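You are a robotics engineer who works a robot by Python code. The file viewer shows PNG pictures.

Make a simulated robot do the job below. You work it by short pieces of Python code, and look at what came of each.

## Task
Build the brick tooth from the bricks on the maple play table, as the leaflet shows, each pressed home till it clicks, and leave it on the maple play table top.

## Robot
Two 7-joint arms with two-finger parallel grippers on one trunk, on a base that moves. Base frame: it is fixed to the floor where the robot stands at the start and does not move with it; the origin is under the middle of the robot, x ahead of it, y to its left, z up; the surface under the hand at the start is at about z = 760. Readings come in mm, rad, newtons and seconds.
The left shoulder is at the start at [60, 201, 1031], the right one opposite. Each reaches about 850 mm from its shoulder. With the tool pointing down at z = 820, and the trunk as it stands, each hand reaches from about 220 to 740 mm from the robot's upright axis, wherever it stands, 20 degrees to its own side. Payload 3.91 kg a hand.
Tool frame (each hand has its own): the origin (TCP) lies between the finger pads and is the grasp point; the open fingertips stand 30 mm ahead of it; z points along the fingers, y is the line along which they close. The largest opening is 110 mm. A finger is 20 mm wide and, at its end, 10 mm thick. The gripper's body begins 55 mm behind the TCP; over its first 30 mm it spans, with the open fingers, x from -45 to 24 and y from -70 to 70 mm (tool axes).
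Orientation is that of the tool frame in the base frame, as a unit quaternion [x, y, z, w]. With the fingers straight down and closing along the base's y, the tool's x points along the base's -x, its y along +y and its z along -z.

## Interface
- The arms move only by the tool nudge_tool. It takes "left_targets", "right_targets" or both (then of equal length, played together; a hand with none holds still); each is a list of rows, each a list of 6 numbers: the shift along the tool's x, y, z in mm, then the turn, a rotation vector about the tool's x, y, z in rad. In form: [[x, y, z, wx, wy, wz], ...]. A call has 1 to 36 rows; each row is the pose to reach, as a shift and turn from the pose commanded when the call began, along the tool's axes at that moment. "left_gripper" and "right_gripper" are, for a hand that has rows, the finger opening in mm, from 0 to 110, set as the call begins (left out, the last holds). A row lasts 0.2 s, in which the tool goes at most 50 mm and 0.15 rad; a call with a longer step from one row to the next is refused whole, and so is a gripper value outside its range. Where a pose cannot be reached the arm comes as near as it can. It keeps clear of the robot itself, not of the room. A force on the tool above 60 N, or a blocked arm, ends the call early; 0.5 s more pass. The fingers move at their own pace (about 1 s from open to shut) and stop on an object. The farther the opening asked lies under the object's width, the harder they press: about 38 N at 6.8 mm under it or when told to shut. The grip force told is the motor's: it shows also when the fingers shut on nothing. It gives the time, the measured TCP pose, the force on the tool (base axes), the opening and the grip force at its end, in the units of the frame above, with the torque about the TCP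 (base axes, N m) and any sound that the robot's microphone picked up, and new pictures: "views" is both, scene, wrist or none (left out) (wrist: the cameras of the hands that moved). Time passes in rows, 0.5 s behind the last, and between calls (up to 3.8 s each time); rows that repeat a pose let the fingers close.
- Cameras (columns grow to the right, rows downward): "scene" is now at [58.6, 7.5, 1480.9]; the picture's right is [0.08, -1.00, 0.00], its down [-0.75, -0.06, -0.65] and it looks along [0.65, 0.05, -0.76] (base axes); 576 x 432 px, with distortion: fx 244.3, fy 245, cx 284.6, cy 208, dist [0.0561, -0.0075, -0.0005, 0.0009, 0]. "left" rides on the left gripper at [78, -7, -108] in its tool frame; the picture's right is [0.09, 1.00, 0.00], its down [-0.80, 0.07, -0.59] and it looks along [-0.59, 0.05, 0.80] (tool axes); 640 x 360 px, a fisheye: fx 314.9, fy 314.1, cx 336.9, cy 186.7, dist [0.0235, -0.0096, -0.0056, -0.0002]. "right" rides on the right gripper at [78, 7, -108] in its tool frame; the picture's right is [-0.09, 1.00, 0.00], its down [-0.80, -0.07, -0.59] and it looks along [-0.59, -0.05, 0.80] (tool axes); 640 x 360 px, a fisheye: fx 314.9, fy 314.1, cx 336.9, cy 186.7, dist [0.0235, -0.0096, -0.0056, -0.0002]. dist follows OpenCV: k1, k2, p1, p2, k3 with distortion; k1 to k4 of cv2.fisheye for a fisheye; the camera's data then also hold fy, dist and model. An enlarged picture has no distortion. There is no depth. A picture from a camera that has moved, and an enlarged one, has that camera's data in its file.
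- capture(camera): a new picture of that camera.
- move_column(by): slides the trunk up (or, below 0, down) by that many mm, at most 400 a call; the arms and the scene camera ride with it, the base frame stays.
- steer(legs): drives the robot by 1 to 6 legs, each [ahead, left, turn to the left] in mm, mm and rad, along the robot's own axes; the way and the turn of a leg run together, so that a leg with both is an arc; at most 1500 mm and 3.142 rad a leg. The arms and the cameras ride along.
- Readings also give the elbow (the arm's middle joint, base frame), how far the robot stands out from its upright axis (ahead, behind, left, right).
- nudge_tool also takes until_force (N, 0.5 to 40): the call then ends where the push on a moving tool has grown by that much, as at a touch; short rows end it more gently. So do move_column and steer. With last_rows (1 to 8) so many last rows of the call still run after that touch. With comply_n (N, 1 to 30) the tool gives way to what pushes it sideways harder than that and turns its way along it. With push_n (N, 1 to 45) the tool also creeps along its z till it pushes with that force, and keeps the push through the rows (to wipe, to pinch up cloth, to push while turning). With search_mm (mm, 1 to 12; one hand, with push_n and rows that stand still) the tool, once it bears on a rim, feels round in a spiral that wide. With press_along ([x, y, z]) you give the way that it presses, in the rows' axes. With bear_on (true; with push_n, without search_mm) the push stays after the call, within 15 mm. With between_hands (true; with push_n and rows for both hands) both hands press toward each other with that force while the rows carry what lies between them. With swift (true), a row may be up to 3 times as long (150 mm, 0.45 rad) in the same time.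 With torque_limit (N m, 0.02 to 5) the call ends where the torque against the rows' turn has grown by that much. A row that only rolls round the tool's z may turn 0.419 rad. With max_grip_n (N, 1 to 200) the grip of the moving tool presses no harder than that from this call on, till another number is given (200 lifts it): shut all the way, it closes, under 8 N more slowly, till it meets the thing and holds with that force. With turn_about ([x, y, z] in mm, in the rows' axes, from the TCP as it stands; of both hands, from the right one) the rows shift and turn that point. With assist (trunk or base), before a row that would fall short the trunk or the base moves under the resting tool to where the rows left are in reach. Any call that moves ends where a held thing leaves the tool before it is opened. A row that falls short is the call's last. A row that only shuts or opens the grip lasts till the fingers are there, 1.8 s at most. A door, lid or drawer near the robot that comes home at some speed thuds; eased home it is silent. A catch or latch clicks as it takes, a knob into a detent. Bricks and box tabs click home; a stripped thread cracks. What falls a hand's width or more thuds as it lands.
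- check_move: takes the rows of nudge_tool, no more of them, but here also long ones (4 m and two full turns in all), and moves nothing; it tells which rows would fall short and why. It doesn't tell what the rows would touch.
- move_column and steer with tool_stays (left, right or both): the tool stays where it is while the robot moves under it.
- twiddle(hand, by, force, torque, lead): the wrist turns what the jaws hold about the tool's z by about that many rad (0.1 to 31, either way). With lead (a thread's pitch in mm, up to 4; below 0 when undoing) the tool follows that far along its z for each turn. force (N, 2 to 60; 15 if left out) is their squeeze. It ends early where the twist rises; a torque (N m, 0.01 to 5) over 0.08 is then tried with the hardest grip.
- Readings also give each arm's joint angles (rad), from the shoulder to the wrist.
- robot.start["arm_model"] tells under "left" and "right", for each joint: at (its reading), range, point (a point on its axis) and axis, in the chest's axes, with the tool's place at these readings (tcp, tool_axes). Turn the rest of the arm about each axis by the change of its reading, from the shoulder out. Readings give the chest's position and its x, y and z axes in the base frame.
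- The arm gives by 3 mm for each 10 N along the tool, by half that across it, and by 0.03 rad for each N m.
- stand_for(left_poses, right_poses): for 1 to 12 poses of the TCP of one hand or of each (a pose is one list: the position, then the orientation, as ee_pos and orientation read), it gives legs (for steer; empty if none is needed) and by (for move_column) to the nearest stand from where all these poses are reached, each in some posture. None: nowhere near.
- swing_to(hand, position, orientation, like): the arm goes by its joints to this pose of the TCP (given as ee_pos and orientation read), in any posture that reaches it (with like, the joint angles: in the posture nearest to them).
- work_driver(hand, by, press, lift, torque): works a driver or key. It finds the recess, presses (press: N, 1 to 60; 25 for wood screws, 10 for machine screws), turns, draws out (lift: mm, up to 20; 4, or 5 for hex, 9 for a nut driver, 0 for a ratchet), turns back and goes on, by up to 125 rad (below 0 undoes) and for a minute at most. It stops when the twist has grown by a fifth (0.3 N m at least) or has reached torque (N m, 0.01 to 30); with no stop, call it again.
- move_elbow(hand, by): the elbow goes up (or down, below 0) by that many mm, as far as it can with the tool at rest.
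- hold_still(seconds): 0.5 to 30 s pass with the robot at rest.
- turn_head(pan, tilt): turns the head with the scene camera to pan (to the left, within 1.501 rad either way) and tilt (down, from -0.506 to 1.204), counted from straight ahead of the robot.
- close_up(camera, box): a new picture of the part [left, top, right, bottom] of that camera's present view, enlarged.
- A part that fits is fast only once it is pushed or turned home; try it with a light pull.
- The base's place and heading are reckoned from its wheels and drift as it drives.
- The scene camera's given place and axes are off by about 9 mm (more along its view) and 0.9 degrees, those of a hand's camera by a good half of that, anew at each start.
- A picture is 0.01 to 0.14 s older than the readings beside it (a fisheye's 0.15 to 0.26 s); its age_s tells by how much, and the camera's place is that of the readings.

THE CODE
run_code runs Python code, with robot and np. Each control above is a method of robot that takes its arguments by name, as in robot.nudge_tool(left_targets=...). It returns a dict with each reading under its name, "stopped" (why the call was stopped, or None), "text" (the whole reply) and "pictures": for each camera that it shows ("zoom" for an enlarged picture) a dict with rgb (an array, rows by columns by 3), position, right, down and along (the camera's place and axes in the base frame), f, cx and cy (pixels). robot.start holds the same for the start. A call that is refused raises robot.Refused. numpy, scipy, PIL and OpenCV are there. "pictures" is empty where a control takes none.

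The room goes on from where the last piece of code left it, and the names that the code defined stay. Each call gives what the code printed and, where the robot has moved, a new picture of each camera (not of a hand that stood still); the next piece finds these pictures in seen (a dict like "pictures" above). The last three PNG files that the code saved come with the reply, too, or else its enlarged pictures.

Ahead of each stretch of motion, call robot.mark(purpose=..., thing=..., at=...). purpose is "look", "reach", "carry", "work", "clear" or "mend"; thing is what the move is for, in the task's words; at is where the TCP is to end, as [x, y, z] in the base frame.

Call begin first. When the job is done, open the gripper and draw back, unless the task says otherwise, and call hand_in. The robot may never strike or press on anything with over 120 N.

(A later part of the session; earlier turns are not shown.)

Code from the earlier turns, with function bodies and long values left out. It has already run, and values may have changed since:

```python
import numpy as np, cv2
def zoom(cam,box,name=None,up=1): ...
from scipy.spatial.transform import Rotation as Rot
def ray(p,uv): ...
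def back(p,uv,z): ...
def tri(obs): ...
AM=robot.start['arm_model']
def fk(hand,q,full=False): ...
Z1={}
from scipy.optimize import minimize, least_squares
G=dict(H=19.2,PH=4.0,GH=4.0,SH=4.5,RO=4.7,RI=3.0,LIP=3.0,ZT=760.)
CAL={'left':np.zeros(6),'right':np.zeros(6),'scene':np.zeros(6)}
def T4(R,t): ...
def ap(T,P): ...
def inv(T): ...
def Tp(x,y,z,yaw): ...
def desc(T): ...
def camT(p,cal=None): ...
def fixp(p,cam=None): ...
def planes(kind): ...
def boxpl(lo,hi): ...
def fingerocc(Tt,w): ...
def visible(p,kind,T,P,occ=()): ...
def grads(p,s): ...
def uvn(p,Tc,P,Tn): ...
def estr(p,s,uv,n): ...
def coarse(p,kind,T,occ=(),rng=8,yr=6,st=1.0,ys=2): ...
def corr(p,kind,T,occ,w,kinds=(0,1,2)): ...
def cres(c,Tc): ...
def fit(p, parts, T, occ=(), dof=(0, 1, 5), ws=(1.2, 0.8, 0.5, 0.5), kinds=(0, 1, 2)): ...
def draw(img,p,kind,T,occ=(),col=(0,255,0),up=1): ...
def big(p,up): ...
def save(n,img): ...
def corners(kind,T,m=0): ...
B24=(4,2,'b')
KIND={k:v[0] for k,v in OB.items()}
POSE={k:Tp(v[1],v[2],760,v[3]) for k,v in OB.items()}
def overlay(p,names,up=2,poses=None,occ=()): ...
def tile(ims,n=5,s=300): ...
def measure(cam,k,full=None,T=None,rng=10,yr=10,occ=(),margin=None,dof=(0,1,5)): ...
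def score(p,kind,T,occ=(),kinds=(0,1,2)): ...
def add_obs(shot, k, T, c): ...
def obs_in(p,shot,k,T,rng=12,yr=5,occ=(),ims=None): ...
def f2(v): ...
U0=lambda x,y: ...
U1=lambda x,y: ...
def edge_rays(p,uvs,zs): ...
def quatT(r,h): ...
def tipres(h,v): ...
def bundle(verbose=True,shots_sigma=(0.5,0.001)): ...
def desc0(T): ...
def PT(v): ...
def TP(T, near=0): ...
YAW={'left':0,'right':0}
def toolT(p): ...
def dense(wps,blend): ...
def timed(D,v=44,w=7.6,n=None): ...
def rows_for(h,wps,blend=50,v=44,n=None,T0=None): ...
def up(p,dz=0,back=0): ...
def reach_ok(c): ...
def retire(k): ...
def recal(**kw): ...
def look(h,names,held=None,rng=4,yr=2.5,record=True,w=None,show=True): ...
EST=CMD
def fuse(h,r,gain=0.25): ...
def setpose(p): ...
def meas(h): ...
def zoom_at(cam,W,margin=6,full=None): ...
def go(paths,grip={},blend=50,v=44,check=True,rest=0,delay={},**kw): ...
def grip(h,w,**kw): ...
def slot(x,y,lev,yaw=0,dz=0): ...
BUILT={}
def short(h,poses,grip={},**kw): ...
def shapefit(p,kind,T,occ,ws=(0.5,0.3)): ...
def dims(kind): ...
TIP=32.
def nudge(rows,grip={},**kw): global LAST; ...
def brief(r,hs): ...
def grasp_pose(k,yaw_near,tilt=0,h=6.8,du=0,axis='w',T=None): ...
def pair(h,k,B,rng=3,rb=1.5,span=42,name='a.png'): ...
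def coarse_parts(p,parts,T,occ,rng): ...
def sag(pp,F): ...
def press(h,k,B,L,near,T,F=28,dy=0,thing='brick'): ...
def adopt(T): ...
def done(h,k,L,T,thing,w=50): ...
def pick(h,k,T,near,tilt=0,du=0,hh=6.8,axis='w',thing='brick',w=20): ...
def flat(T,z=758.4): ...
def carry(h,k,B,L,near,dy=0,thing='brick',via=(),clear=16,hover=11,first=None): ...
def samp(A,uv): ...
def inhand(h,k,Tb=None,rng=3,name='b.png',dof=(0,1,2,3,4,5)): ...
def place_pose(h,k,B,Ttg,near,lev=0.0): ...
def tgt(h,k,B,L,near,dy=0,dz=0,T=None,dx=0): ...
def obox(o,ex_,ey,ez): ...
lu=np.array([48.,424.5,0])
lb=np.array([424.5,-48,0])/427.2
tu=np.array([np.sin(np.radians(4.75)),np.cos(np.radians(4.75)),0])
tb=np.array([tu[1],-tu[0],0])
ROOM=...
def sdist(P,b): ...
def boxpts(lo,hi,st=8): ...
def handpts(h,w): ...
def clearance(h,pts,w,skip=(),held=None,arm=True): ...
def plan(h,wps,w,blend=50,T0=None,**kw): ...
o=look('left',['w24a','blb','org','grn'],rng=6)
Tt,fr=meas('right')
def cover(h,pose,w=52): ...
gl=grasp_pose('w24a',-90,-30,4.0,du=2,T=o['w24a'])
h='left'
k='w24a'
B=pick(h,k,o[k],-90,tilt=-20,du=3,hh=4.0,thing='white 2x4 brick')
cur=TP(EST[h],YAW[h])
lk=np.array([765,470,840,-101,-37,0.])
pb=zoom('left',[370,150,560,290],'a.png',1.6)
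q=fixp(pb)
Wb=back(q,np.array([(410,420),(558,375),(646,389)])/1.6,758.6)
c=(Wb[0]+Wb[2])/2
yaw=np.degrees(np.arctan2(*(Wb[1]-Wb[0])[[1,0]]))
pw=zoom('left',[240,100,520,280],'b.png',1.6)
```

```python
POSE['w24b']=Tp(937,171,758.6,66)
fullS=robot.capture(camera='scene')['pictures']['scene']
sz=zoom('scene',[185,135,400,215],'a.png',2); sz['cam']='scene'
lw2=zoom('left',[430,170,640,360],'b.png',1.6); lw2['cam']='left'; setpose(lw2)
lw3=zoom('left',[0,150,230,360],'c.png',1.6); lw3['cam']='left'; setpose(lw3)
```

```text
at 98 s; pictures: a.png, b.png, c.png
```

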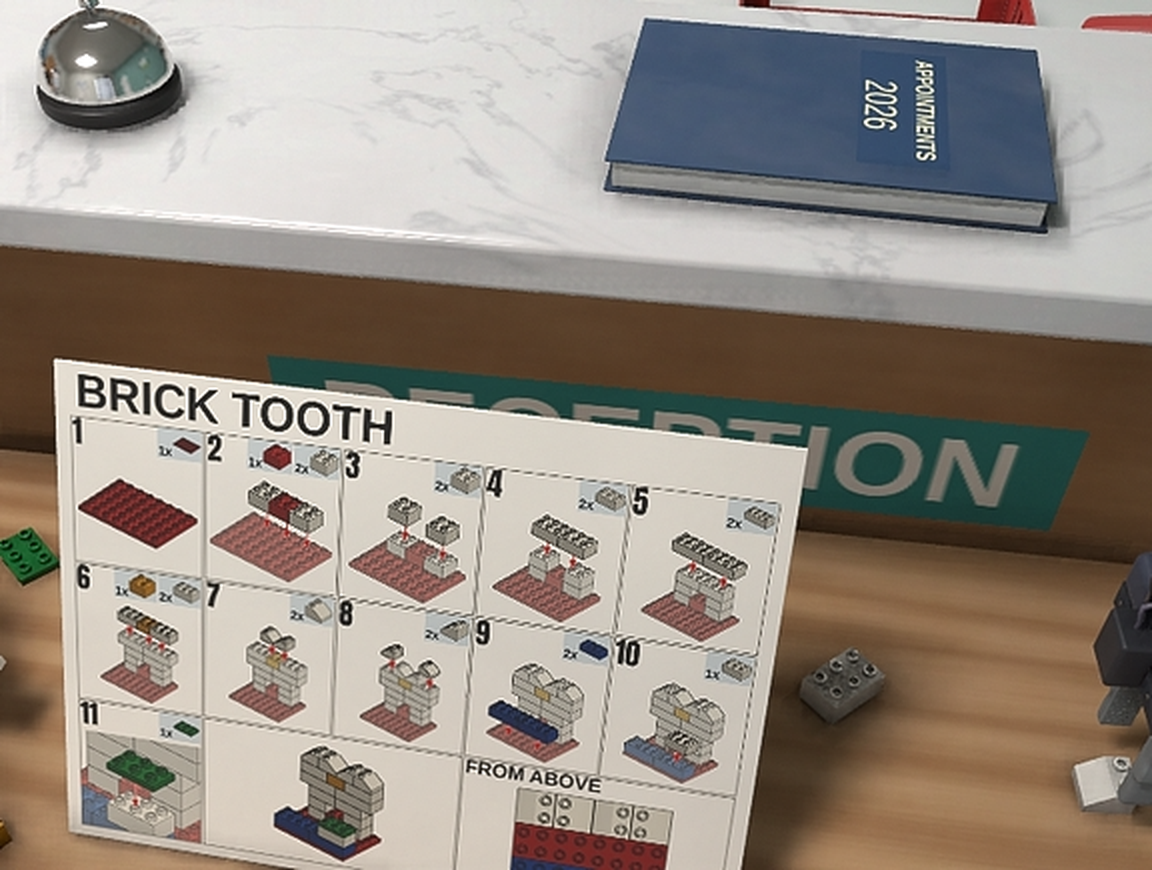

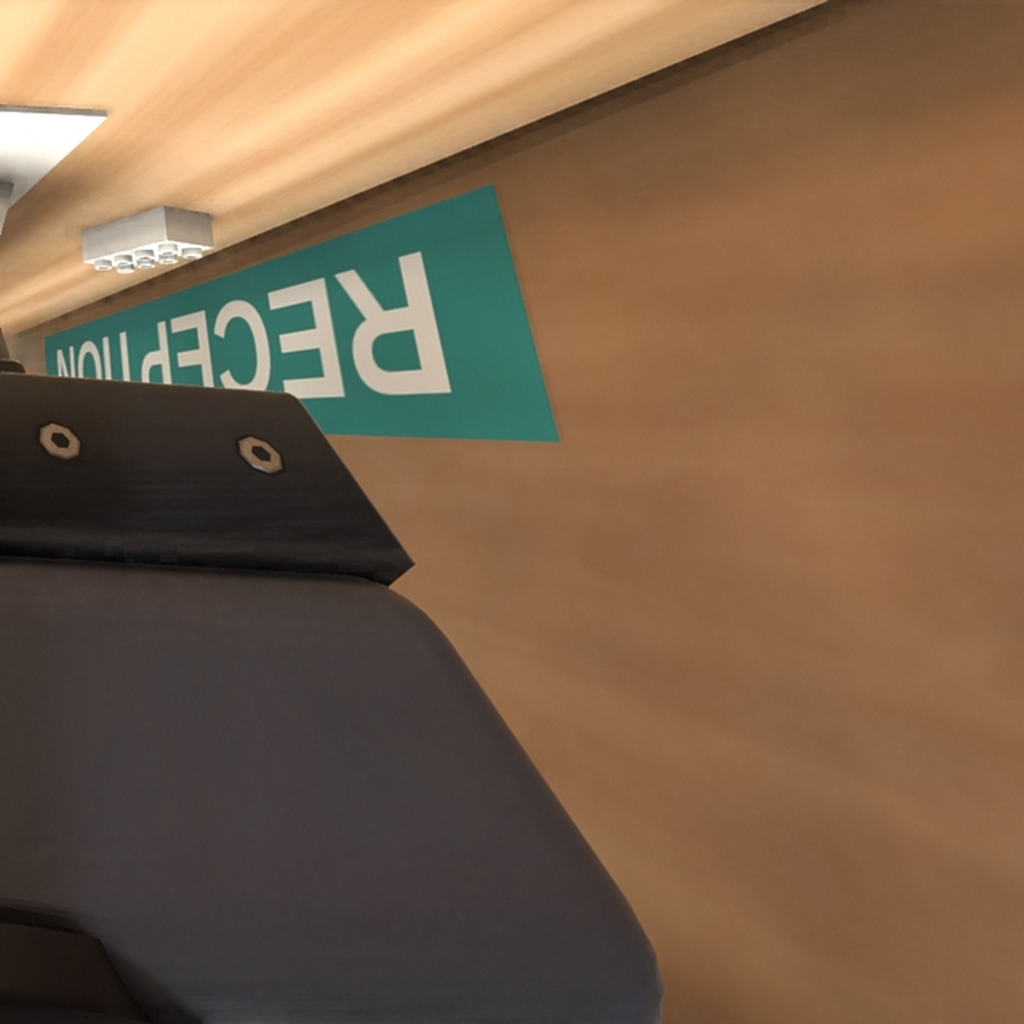

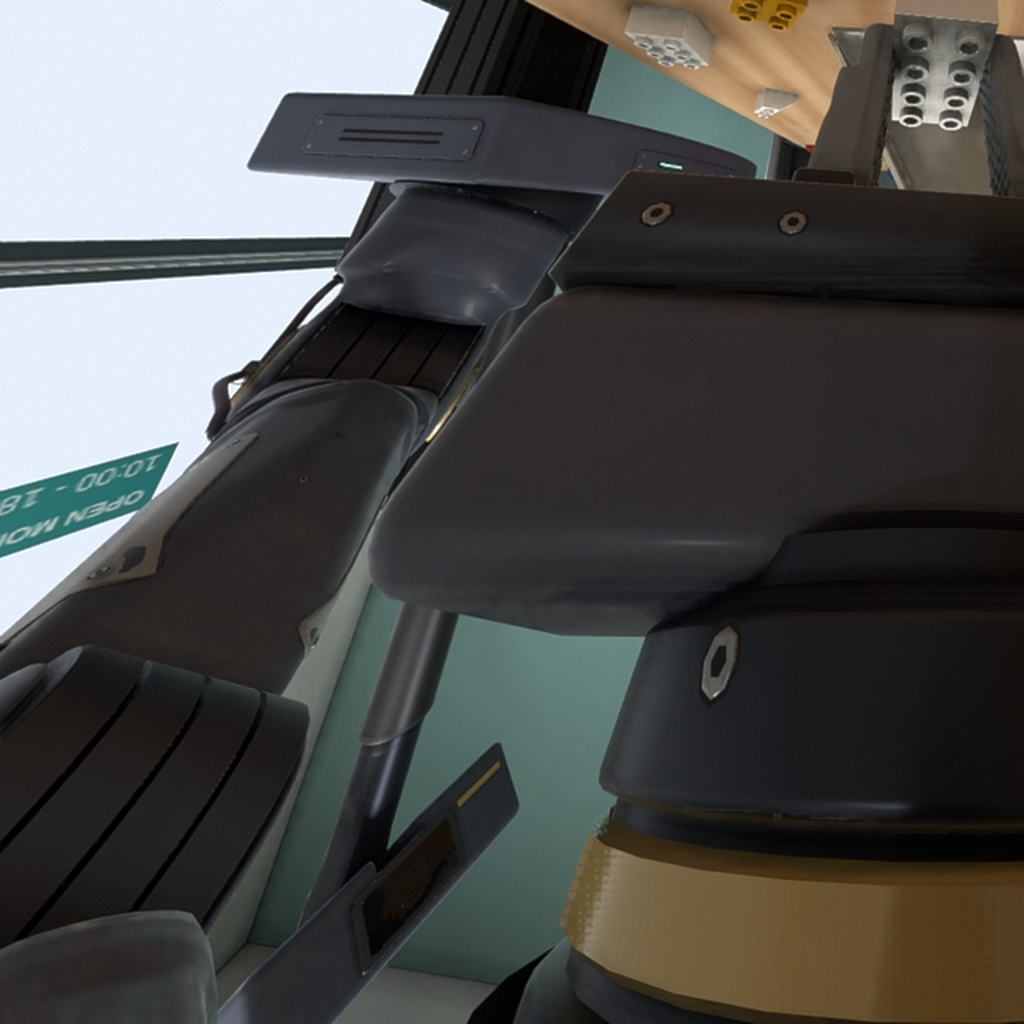

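```python
# refit scene camera on bricks known from the hand cameras
cs=[]
for kk in ['plate','bla','w23e','org','blb','grn','sla','w23c']:
    if kk=='w23c': continue
    occ=[(POSE[j],planes(KIND[j]),KIND[j]) for j in BUILT] if kk=='plate' else ()
    T,c,im=measure('scene',kk,fullS,rng=6,yr=2.5,occ=occ); cs.append((kk,c)); print(kk,desc(T)[:4],desc(POSE[kk])[:4],round(c['rms'],2))
def f2(v): return np.r_[np.concatenate([cres(c,inv(camT(c['p'],v))@POSE[k])/np.sqrt(len(c['P'])) for k,c in cs]),v[:3]/9,v[3:]/0.015]
s=least_squares(f2,CAL['scene'],x_scale=[1,1,1,.002,.002,.002]); CAL['scene']=s.x; print(s.x[:3],np.degrees(s.x[3:]))
S=fixp(sz); Lq=fixp(lw2); Rq=fixp(fr); Lb=fixp(pb)
print('sign TL',tri([(S,(268/2,356/2)),(Lq,(559/1.6,442/1.6))]))
print('sign BR',tri([(S,(1050/2,529/2)),(Lb,(343/1.6,614/1.6)),(Rq,(60,163))]))
print('table back',back(Lq,np.array([(826,0),(400,177),(100,300)])/1.6,758.6))
for kk,d in ((Z1['lw'],'left'),(Z1['rw'],'right')): kk['cam']=d
lwq=fixp(Z1['lw']); rwq=fixp(Z1['rw'])
print('leaf TR',tri([(S,(806/2,448/2)),(lwq,(43/1.6,528/1.6))]))
def plane_of(p,a,b):
    d=ray(p,[a,b]); n=np.cross(d[0],d[1]); return n/np.linalg.norm(n),p['position']
def cross_edge(p,uvs,pl):
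    d=ray(p,uvs); t=((pl[1]-p['position'])@pl[0])/(d@pl[0]); return p['position']+d*t[:,None]
print('counter low edge',cross_edge(S,np.array([(0,246),(600,293),(1150,342)])/2,plane_of(lwq,(0,604/1.6),(745/1.6,672/1.6))))
print('counter low edge',cross_edge(S,np.array([(0,246),(600,293),(1150,342)])/2,plane_of(rwq,(865/1.6,611/1.6),(1020/1.6,613/1.6))))
print('leaf top',cross_edge(S,np.array([(55,358),(806,448)])/2,plane_of(rwq,(760/1.6,481/1.6),(1020/1.6,485/1.6))),cross_edge(S,np.array([(55,358),(806,448)])/2,plane_of(lwq,(43/1.6,528/1.6),(320/1.6,565/1.6))))
print('leaf bottom',back(fixp(fullS,'scene'),[(198.5,249),(321.5,268.5)],759))
Cq=fixp(lw3)
for uv in [(289,93),(248,168),(500,98),(473,182),(753,162)]:
    d=ray(Cq,np.array(uv)/1.6)[0]; print(uv,[(Cq['position']+d*(y-Cq['position'][1])/d[1]).round(0) for y in (290,240,29)])
```

```text
plate [ 525.81 -149.2   759.2    -4.26] [ 520.08 -148.9   759.2    -4.22] 0.12
bla [ 592.84 -323.78  758.6    48.09] [ 591.26 -323.34  758.6    48.45] 0.11
w23e [ 832.37 -142.47  758.6   -49.77] [ 828.12 -141.45  758.6   -49.38] 0.15
org [677.77 416.8  758.6   51.26] [669.35 415.94 758.6   50.34] 0.26
blb [690.4  522.33 758.6   91.41] [692.81 517.35 758.6   91.45] 0.21
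grn [923.87 463.31 758.6   44.61] [914.34 463.13 758.6   43.75] 0.25
sla [ 635.56 -365.21  758.6   175.11] [ 634.22 -364.75  758.6   175.45] 0.13
[  6.72  -5.66 -13.71] [0.09 0.37 1.05]
sign TL (array([1035.41,  283.14,  870.29]), [np.float64(0.5510737952421114), np.float64(0.5510737952421502)])
sign BR (array([ 987.15, -310.97,  771.62]), [np.float64(1.0559915936089859), np.float64(2.6089075377463344), np.float64(1.7085978658104883)])
table back [[1024.9   404.73  758.6 ]
 [1017.56  258.29  758.6 ]
 [ 995.65 -113.28  758.6 ]]
leaf TR (array([ 783.74,  -76.47, 1021.12]), [np.float64(2.5245113145832825), np.float64(2.524511314583424)])
counter low edge [[ 902.17  385.77 1051.5 ]
 [ 885.61   35.47 1044.25]
 [ 856.85 -263.01 1044.76]]
counter low edge [[ 886.82  377.26 1062.05]
 [ 898.74   35.6  1034.84]
 [ 891.34 -279.85 1018.89]]
leaf top [[ 877.04  362.86  990.63]
 [ 808.46  -81.13 1002.43]] [[913.76 382.68 960.77]
 [832.36 -85.92 981.08]]
leaf bottom [[687.17 360.22 759.  ]
 [638.72 -61.81 759.  ]]
(289, 93) [array([150., 290., 796.]), array([ 47., 240., 783.]), array([-386.,   29.,  728.])]
(248, 168) [array([148., 290., 863.]), array([ 45., 240., 861.]), array([-389.,   29.,  853.])]
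(500, 98) [array([371., 290., 795.]), array([304., 240., 782.]), array([ 22.,  29., 727.])]
(473, 182) [array([374., 290., 864.]), array([308., 240., 863.]), array([ 29.,  29., 855.])]
(753, 162) [array([606., 290., 839.]), array([577., 240., 833.]), array([457.,  29., 808.])]
at 98 s; pictures: 430_zoom.png, 431_zoom.png, 432_zoom.png
```

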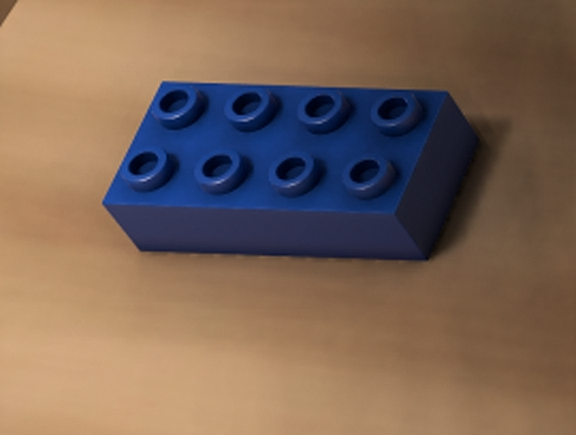

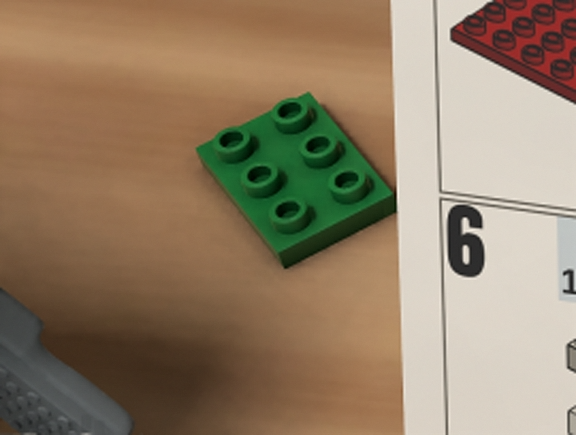

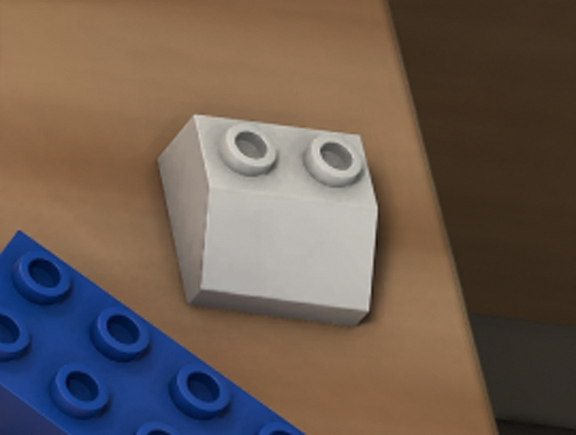

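```python
ROOM['counter']=obox(np.array([1020,120,0])-tu*1200,tu*2400,tb*100,[0,0,1043])
ROOM['countertop']=obox(np.array([878,120,1043])-tu*1200,tu*2400,tb*400,[0,0,45])
ROOM['leafbase']=obox([637,-60,757],lu,lb*190,[0,0,5])
lo_=np.array([637,-60,759.])
# the prop: a slab from the foot's back edge up to the sheet
ROOM['leafstrut']=obox(lo_+lu*0.19+lb*130,lu*0.62,lb*50,[0,0,200]-lb*45*0)
ROOM['shelf']=obox([540,-365,0],tu*950,tb*400,[0,0,300])
def handpts(h,w):
    o={}; s=7 if h=='right' else -7
    o['finger']=np.concatenate([boxpts((-10,w/2,8),(10,w/2+10,TIP),4),boxpts((-10,-w/2-10,8),(10,-w/2,TIP),4),boxpts((-11,w/2,-55),(11,w/2+17,8),6),boxpts((-11,-w/2-17,-55),(11,-w/2,8),6)])
    y=max(63,w/2+15)
    o['body']=np.concatenate([boxpts((-45,-y,-85),(24,y,-55)),boxpts((-48,-65,-120),(34,65,-85))])
    o['camera']=np.concatenate([boxpts((60,s-19,-135),(103,s+19,-92)),boxpts((30,s-12,-165),(95,s+12,-120))])
    o['wrist']=np.array([(r*np.cos(t),r*np.sin(t),z) for z,r in((-125,43),(-145,43),(-165,43),(-185,48),(-205,52),(-225,48),(-245,35)) for t in np.arange(24)*np.pi/12])
    return o
def basepts():
    t=np.linspace(0,np.pi/2,6); c=np.c_[111+130*np.cos(t),110+130*np.sin(t)]
    P=np.r_[c,c*[1,-1],[[241,0]]]; return np.c_[P,np.full(len(P),200)]
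BPTS=basepts(); CPTS=np.array([(x,y,z) for x,y in((180,0),(165,120),(120,220),(165,-120),(120,-220)) for z in(-250,-165)])
def evalcfg(h,q,b,HP,near=('leaflet','leafbase','leafstrut','countertop','counter','table','cooler')):
    Tb=Tp(b[0],b[1],1030+b[3],b[2]); t,R,J=fk(h,q,True); T=Tb@T4(R,t); J=ap(Tb,J); out={}
    W={n:(ap(T,P),0) for n,P in HP.items() if n!='finger'}
    W['forearm']=(np.linspace(J[3],J[5],12),46); W['upper']=(np.linspace(J[1],J[3],8),62)
    for n,(P,r) in W.items():
        for m in near: out[(n,m)]=sdist(P,ROOM[m]).min()-r
    Bp=ap(Tp(b[0],b[1],0,b[2]),BPTS)
    out[('base','shelf')]=sdist(Bp,ROOM['shelf']).min()-20; out[('base','cooler')]=sdist(Bp,ROOM['cooler']).min()-40
    out[('chest','table')]=sdist(ap(Tb,CPTS),ROOM['table']).min()-15
    return T,J,out
def search(h,az,tilt,b0,q0,wb=0.02):
    HP={n:P[::3] for n,P in handpts(h,70).items()}; rg=np.array(AM[h]['range'])
    # az: direction from the brick to the wrist; camera on top
    R=PT([0,0,0,az,tilt])[:3,:3]; tip=np.array([937,171,758.6+4+10*np.sin(np.radians(tilt))]); P=tip-TIP*R[:,2]
    def f(x):
        q=x[:7]; b=x[7:]; T,J,out=evalcfg(h,q,b,HP)
        return np.r_[3*(T[:3,3]-P),600*Rot.from_matrix(T[:3,:3]@R.T).as_rotvec(),0.25*np.maximum(0,45-np.array(list(out.values()))),wb*(b-[205,29,0,0])*[1,0.5,3,0.5],30*max(0,0.55-q[3])]
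    lo=np.r_[rg[:,0]+.15,100,-200,-45,-50]; hi=np.r_[rg[:,1]-.15,400,600,45,110]
    s=least_squares(f,np.clip(np.r_[q0,b0],lo+.01,hi-.01),bounds=(lo,hi),x_scale=[.02]*7+[10,10,1,10],max_nfev=60)
    T,J,out=evalcfg(h,s.x[:7],s.x[7:],HP)
    print(h,az,tilt,'err',np.linalg.norm(T[:3,3]-P).round(1),'base',s.x[7:].round(0),'q',s.x[:7],'elbow',J[3].round(0),'wrist',J[5].round(0)); print('     ',[(k,round(float(v))) for k,v in sorted(out.items(),key=lambda x:x[1])[:5]])
    return s.x
import time; t0=time.time()
for az,tilt in((90,45),(90,60),(100,45),(100,60),(82,60)):
    search('left',az,tilt,[260,300,-10,0],[0.5,1.1,-0.6,0.9,0.5,1.0,1.0])
for az,tilt in((-114,60),(-105,60),(-105,70),(-114,70)):
    search('right',az,tilt,[260,-60,10,0],[0.5,1.1,0.6,0.9,-0.5,1.0,1.0])
print(time.time()-t0)
```

```text
left 90 45 err 0.1 base [238. 349. -29. -35.] q [ 0.69  1.51  1.4   0.96 -1.14  1.05  2.17] elbow [713. 556. 941.] wrist [937. 339. 937.]
      [(('body', 'leafstrut'), 17), (('body', 'counter'), 27), (('body', 'leafbase'), 39), (('body', 'table'), 41), (('forearm', 'leaflet'), 41)]
left 90 60 err 0.4 base [261. 236. -18.  25.] q [0.61 1.41 0.67 0.91 0.07 0.9  1.32] elbow [ 700.  512. 1040.] wrist [937. 376. 890.]
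      [(('body', 'leafbase'), 17), (('body', 'table'), 18), (('body', 'leafstrut'), 18), (('body', 'counter'), 29), (('forearm', 'leaflet'), 43)]
left 100 45 err 0.5 base [263. 394. -29.  24.] q [ 0.68  1.54  1.19  1.11 -1.24  0.71  2.49] elbow [739. 592. 992.] wrist [909. 336. 937.]
      [(('body', 'leafstrut'), 3), (('wrist', 'leafstrut'), 23), (('forearm', 'leaflet'), 32), (('body', 'leafbase'), 37), (('body', 'counter'), 39)]
left 100 60 err 0.5 base [264. 259. -18.  25.] q [ 0.68  1.43  0.82  1.12 -0.11  0.59  1.5 ] elbow [ 693.  558. 1030.] wrist [902. 373. 890.]
      [(('body', 'leafstrut'), 1), (('body', 'leafbase'), 14), (('body', 'table'), 18), (('wrist', 'leafstrut'), 38), (('forearm', 'leaflet'), 42)]
left 82 60 err 0.4 base [258. 231. -20.  25.] q [ 0.65  1.5   0.87  0.73 -0.19  1.14  1.36] elbow [ 702.  494. 1007.] wrist [965. 374. 890.]
      [(('body', 'counter'), 14), (('body', 'table'), 17), (('wrist', 'counter'), 24), (('body', 'leafbase'), 26), (('body', 'leafstrut'), 29)]
right -114 60 err 1.3 base [206. -54.  22. -50.] q [ 0.55  1.66  1.41  1.03 -1.43  0.57  2.63] elbow [ 659. -259.  893.] wrist [856. -17. 890.]
      [(('body', 'leafstrut'), -14), (('forearm', 'leafstrut'), -11), (('wrist', 'leafstrut'), -8), (('body', 'leafbase'), 14), (('body', 'table'), 17)]
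right -105 60 err 0.7 base [208. -50.  21. -50.] q [ 0.5   1.6   1.32  0.88 -0.99  0.67  2.2 ] elbow [ 666. -249.  914.] wrist [885. -28. 890.]
      [(('body', 'leafstrut'), 6), (('body', 'leafbase'), 15), (('forearm', 'leafstrut'), 17), (('body', 'table'), 17), (('wrist', 'leafstrut'), 18)]
right -105 70 err 0.9 base [206. -33.  19. -50.] q [ 0.5   1.56  1.07  0.88 -0.28  0.55  1.68] elbow [ 659. -251.  928.] wrist [880. -44. 854.]
      [(('body', 'table'), 2), (('body', 'leafstrut'), 5), (('body', 'leafbase'), 6), (('wrist', 'leafstrut'), 20), (('forearm', 'leafstrut'), 25)]
right -114 70 err 1.4 base [205. -59.  20. -50.] q [ 0.52  1.61  1.17  1.01 -0.74  0.3   2.12] elbow [ 657. -273.  912.] wrist [848. -33. 854.]
      [(('body', 'leafstrut'), -16), (('forearm', 'leafstrut'), -5), (('wrist', 'leafstrut'), -3), (('body', 'leafbase'), -2), (('body', 'table'), 2)]
20.5405375957489
at 98 s; pictures: none, as the robot has not moved
```

```python
q=fixp(pb)
for uv in [(286,333),(274,380),(238,515)]:
    d=ray(q,np.array(uv)/1.6)[0]; print((q['position']+d*(249-q['position'][1])/d[1]).round(0))
h='left';k='w24a'; L=slot(32,-32,3,90); G['ZP']['left']=759.2
Bg=B
# level the brick again: the hand goes back to the lean it had at the grasp
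def tgt_lean(h,k,B,L,near,dy=0,dz=0): return place_pose(h,k,B,POSE['plate']@Tp(0,dy,dz,0)@L,near,1.0)
hv=tgt_lean(h,k,B,L,-95,0,13); print(hv, desc(inv(POSE['plate'])@PT(hv)@B))
path=[[640,440,885,-98,-28,0],[565,230,900,-96,-22,0],up(hv,18),hv]
pts=plan(h,path,31.5,[80,90,18],skip=(k,),held=(k,B))
go({h:path},blend=[80,90,18],check='only');
```

```text
[850. 249. 762.]
[846. 249. 775.]
[836. 249. 812.]
[ 550.93 -168.38  873.64  -93.69  -20.27    0.5 ] [ 32.   -32.    75.9   90.09   0.25  -0.01]
left 20 rows [(('held', 'w23b'), (8.4, 19)), (('held', 'w23a'), (8.4, 19)), (('finger', 'w23a'), (13.4, 19)), (('finger', 'w23b'), (23.3, 19)), (('held', 'w22c'), (27.6, 19)), (('held', 'w22d'), (32.1, 19)), (('finger', 'w22c'), (32.6, 19))]
20 every row is in reach
at 98 s; pictures: scene
```

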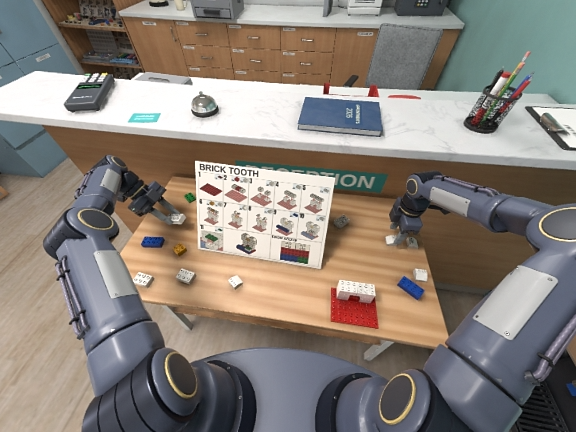

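```python
robot.mark(purpose='carry',thing='white 2x4 brick',at=up(hv,-13)[:3].round(1).tolist())
r=go({h:path},blend=[80,90,18],rest=2)
B,Tm,Tm6=pair(h,k,B,rng=6,span=55)
```

```text
left pos [551.3, -168.4, 872.6] F [0.0, 0.6, 0.6] M [-0.01, -0.01, 0.0] w 30.5 gf 37.8 elbow [486.3, 135.0, 1261.1] q [-0.646, 0.986, 0.255, 1.655, -0.353, 0.567, -0.536]
t 103.6 stopped None []
  reading-est left [ 0.57  0.38 -0.61] [ 0.23 -0.03 -0.05]
held w24a in tool [-0.62  0.03 41.53] world [ 549.73 -183.2   834.75   85.84    0.32    0.11] 0.071 417 419
model [ 521.01 -150.88  760.01   -3.84] 0.159 1368 1393 6dof [ 521.22 -150.73  760.41   -3.91   -0.34   -0.19] 0.109
brick in model [ 30.82 -30.32  74.74  89.68   0.32   0.11] 6dof [ 31.1  -30.69  74.05  89.75   0.13   0.45]
at 104 s; pictures: scene, left, a.png
```

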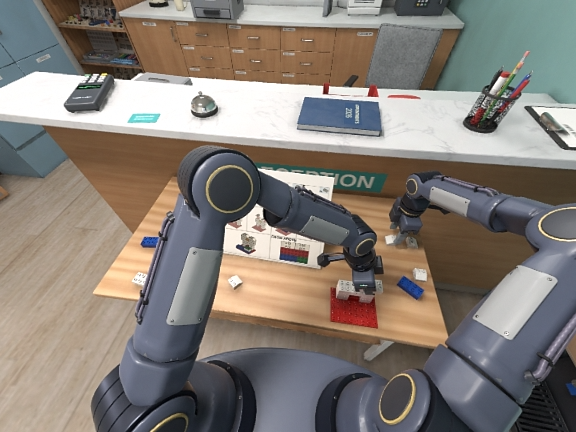

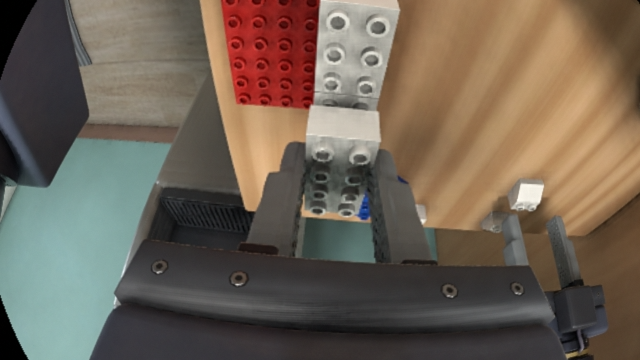

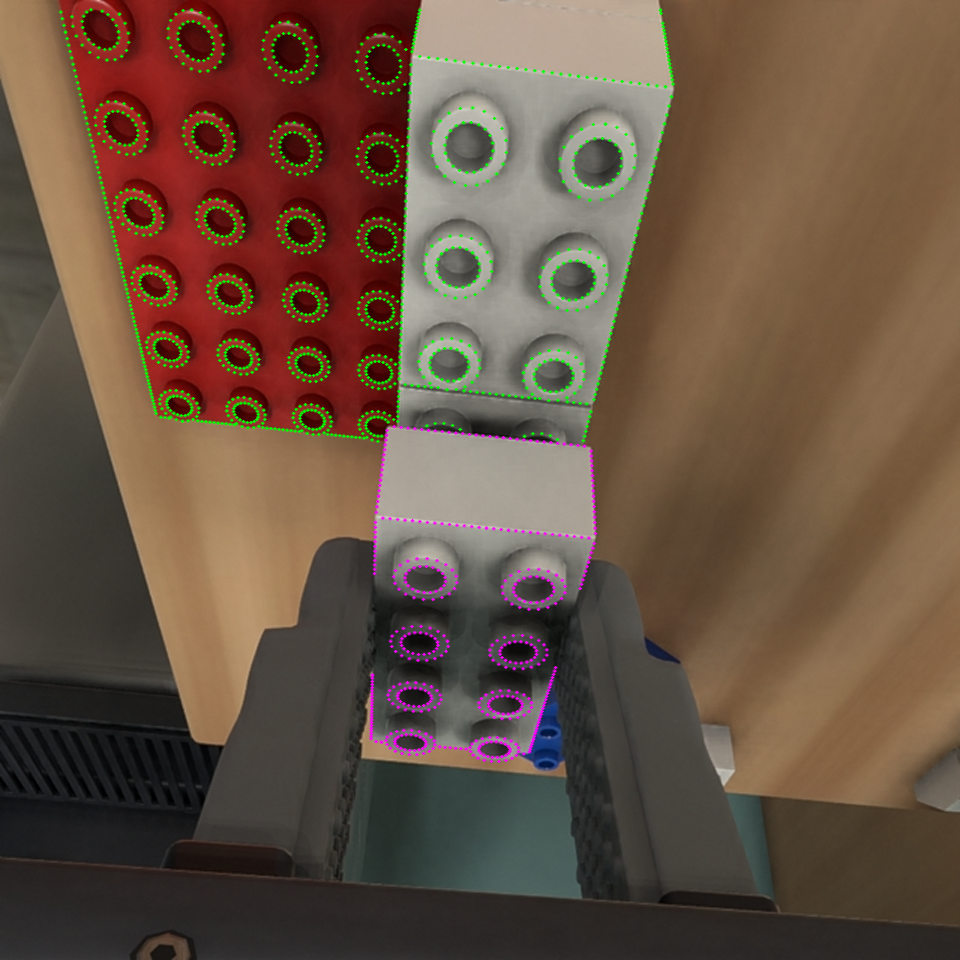

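```python
adopt(Tm)
r,ok=press(h,k,B,L,-95,Tm6,F=33,dy=0,thing='white 2x4 brick')
B,Tm,Tm6=pair(h,k,B,name='b.png',span=55)
```

```text
left pos [551.6, -172.4, 865.8] F [-1.3, 1.6, 10.9] M [0.09, 0.12, -0.05] w 30.5 gf 38.1 elbow [487.7, 127.7, 1257.4] q [-0.653, 1.005, 0.246, 1.646, -0.361, 0.553, -0.531]
t 105.9 stopped None []
held w24a in tool [-0.53  0.01 41.41] world [ 550.59 -184.56  823.27   86.11    0.1    -0.09] 0.081 416 417
model [ 520.04 -151.17  755.66   -3.56] 0.148 1350 1370 6dof [ 520.17 -151.15  755.87   -3.66   -0.24   -0.21] 0.108
brick in model [ 32.57 -31.42  67.61  89.67   0.1   -0.09] 6dof [ 32.77 -31.64  67.15  89.76  -0.11   0.15]
at 106 s; pictures: scene, left, b.png
```

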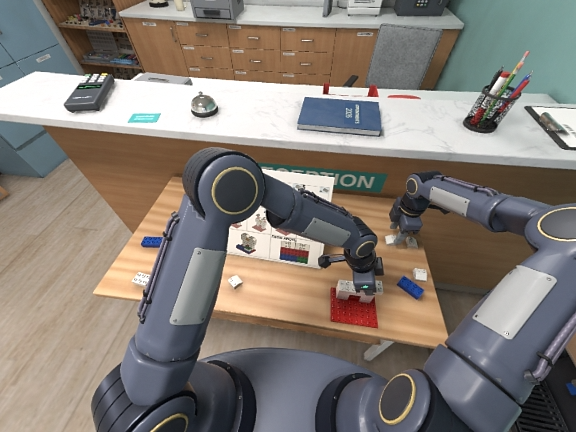

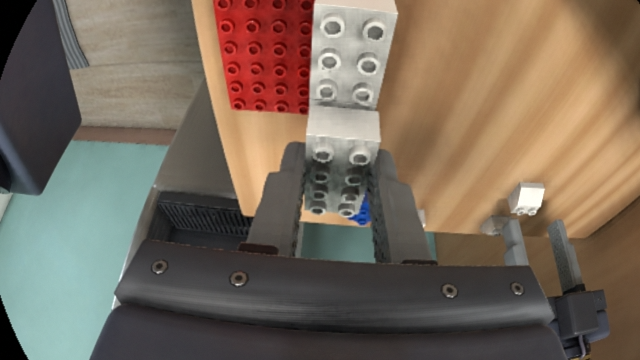

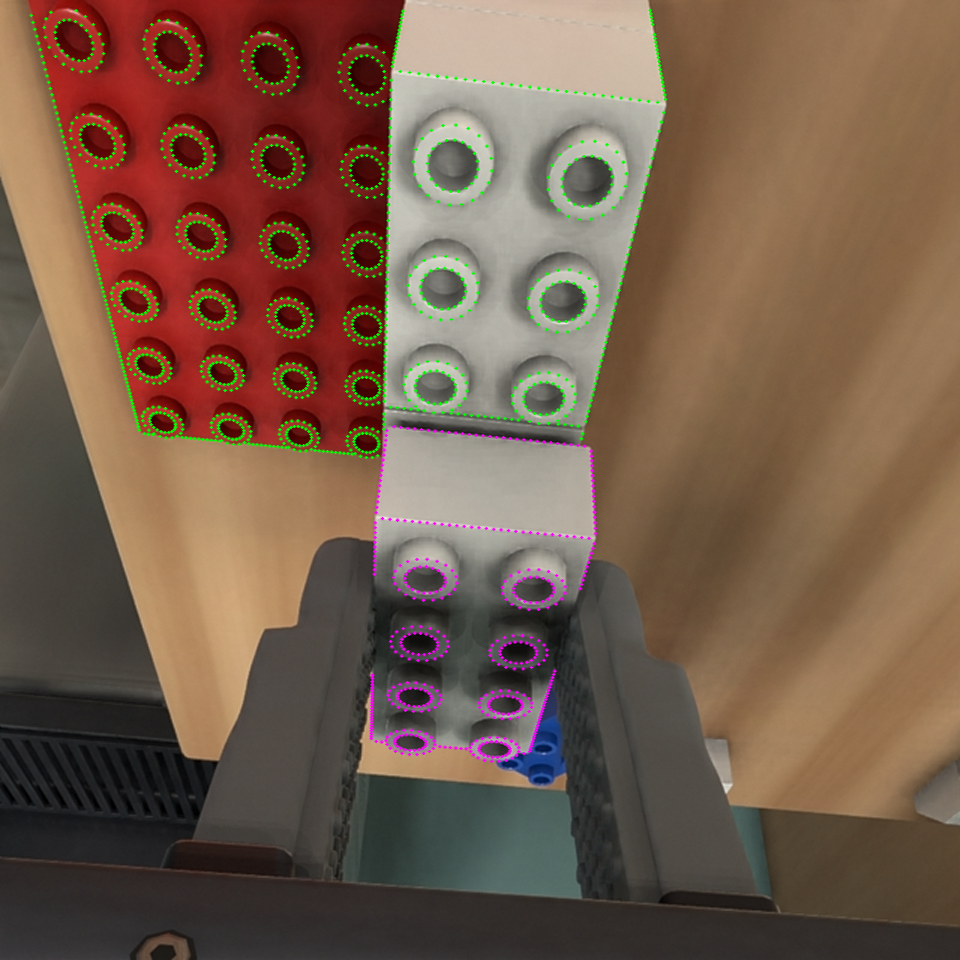

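```python
T=Tm6.copy()
# EST is the commanded pose, 4.3 mm under the real one; the fit has the same shift
pp=tgt(h,k,B,L,-95,0,0,T); q=up(pp,4.3+1.6+4.3)
robot.mark(purpose='mend',thing='white 2x4 brick',at=q[:3].round(1).tolist())
cur=TP(EST[h],YAW[h]); print(cur,q)
r=short(h,[up(cur,4.6),q,q,q])
POSE['plate']=flat(Tm,760.2)
B,Tm,Tm6=pair(h,k,B,span=55)
```

```text
[ 551.69 -169.8   861.94  -93.53  -20.21    0.27] [ 550.79 -170.07  867.87  -93.33  -20.27    0.18]
left pos [550.3, -170.9, 867.0] F [-0.2, -0.7, -1.0] M [-0.01, -0.01, 0.0] w 30.5 gf 37.4 elbow [483.7, 126.7, 1263.9] q [-0.668, 0.995, 0.236, 1.658, -0.363, 0.543, -0.511]
t 106.8 stopped None []
  reading-est left [-0.69 -0.82 -1.01] [-0.22  0.25  0.1 ]
held w24a in tool [-0.54  0.02 41.43] world [ 549.69 -185.07  828.93   86.35    0.09   -0.24] 0.081 414 416
model [ 520.35 -151.41  760.59   -3.72] 0.181 1355 1388 6dof [ 520.25 -151.73  760.25   -3.89    0.08   -0.35] 0.114
brick in model [ 31.47 -31.68  68.34  90.07   0.09  -0.24] 6dof [ 31.55 -31.67  68.53  90.24  -0.25  -0.32]
at 107 s; pictures: scene, a.png
```

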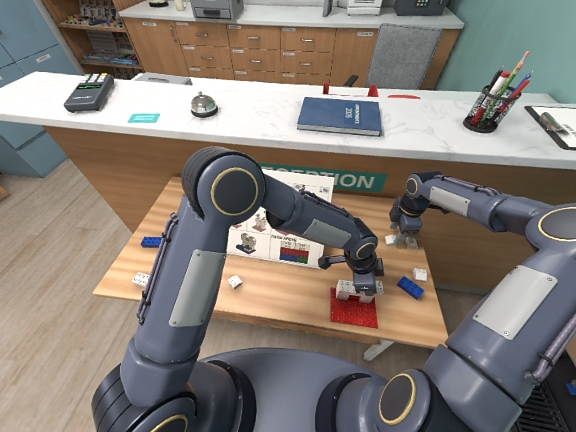

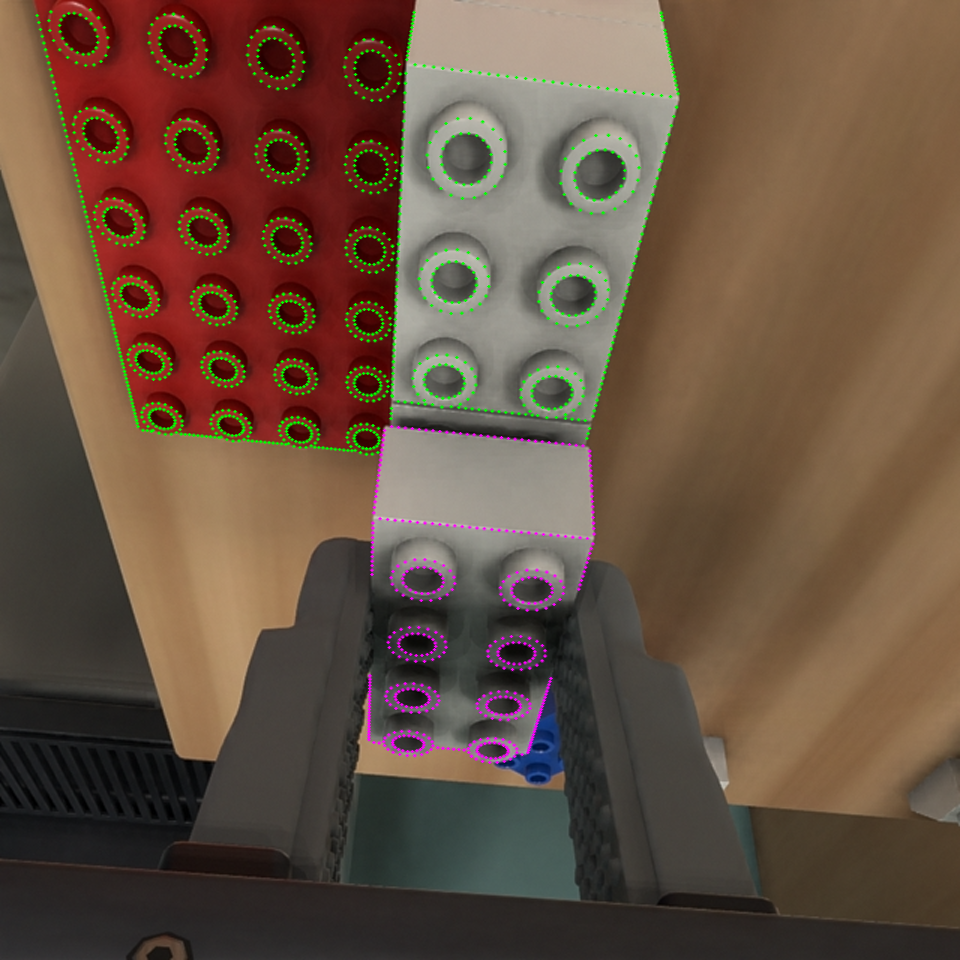

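```python
def tgt(h,k,B,L,near,dy=0,dz=0,T=None,dx=0): return place_pose(h,k,B,(POSE['plate'] if T is None else T)@Tp(dx,dy,dz,0)@L,near,LEV[0] if T is not None else 0.0)
LEV=[0.0]
adopt(Tm)
r,ok=press(h,k,B,L,-95,Tm6@Tp(-0.08,0,0,0),F=33,dy=0,thing='white 2x4 brick')
B,Tm,Tm6=pair(h,k,B,name='b.png',span=55)
```

```text
left pos [551.9, -171.3, 861.1] F [0.2, 0.0, 0.0] M [0.0, 0.01, -0.01] w 30.5 gf 37.4 elbow [487.7, 124.6, 1261.6] q [-0.667, 1.009, 0.232, 1.655, -0.367, 0.531, -0.513]
t 109.1 stopped None ['heard: click']
  reading-est left [ 0.79 -1.05 -0.06] [-0.25  0.1  -0.2 ]
held w24a in tool [-0.51  0.01 41.39] world [ 550.26 -185.74  822.89   86.18    0.06   -0.25] 0.08 415 416
model [ 520.4  -151.58  759.82   -3.53] 0.145 1349 1379 6dof [ 520.37 -151.74  759.71   -3.63   -0.     -0.21] 0.108
brick in model [ 31.9  -32.25  63.07  89.71   0.06  -0.25] 6dof [ 31.98 -32.27  63.06  89.8   -0.15  -0.25]
at 109 s; pictures: scene, left, b.png
```

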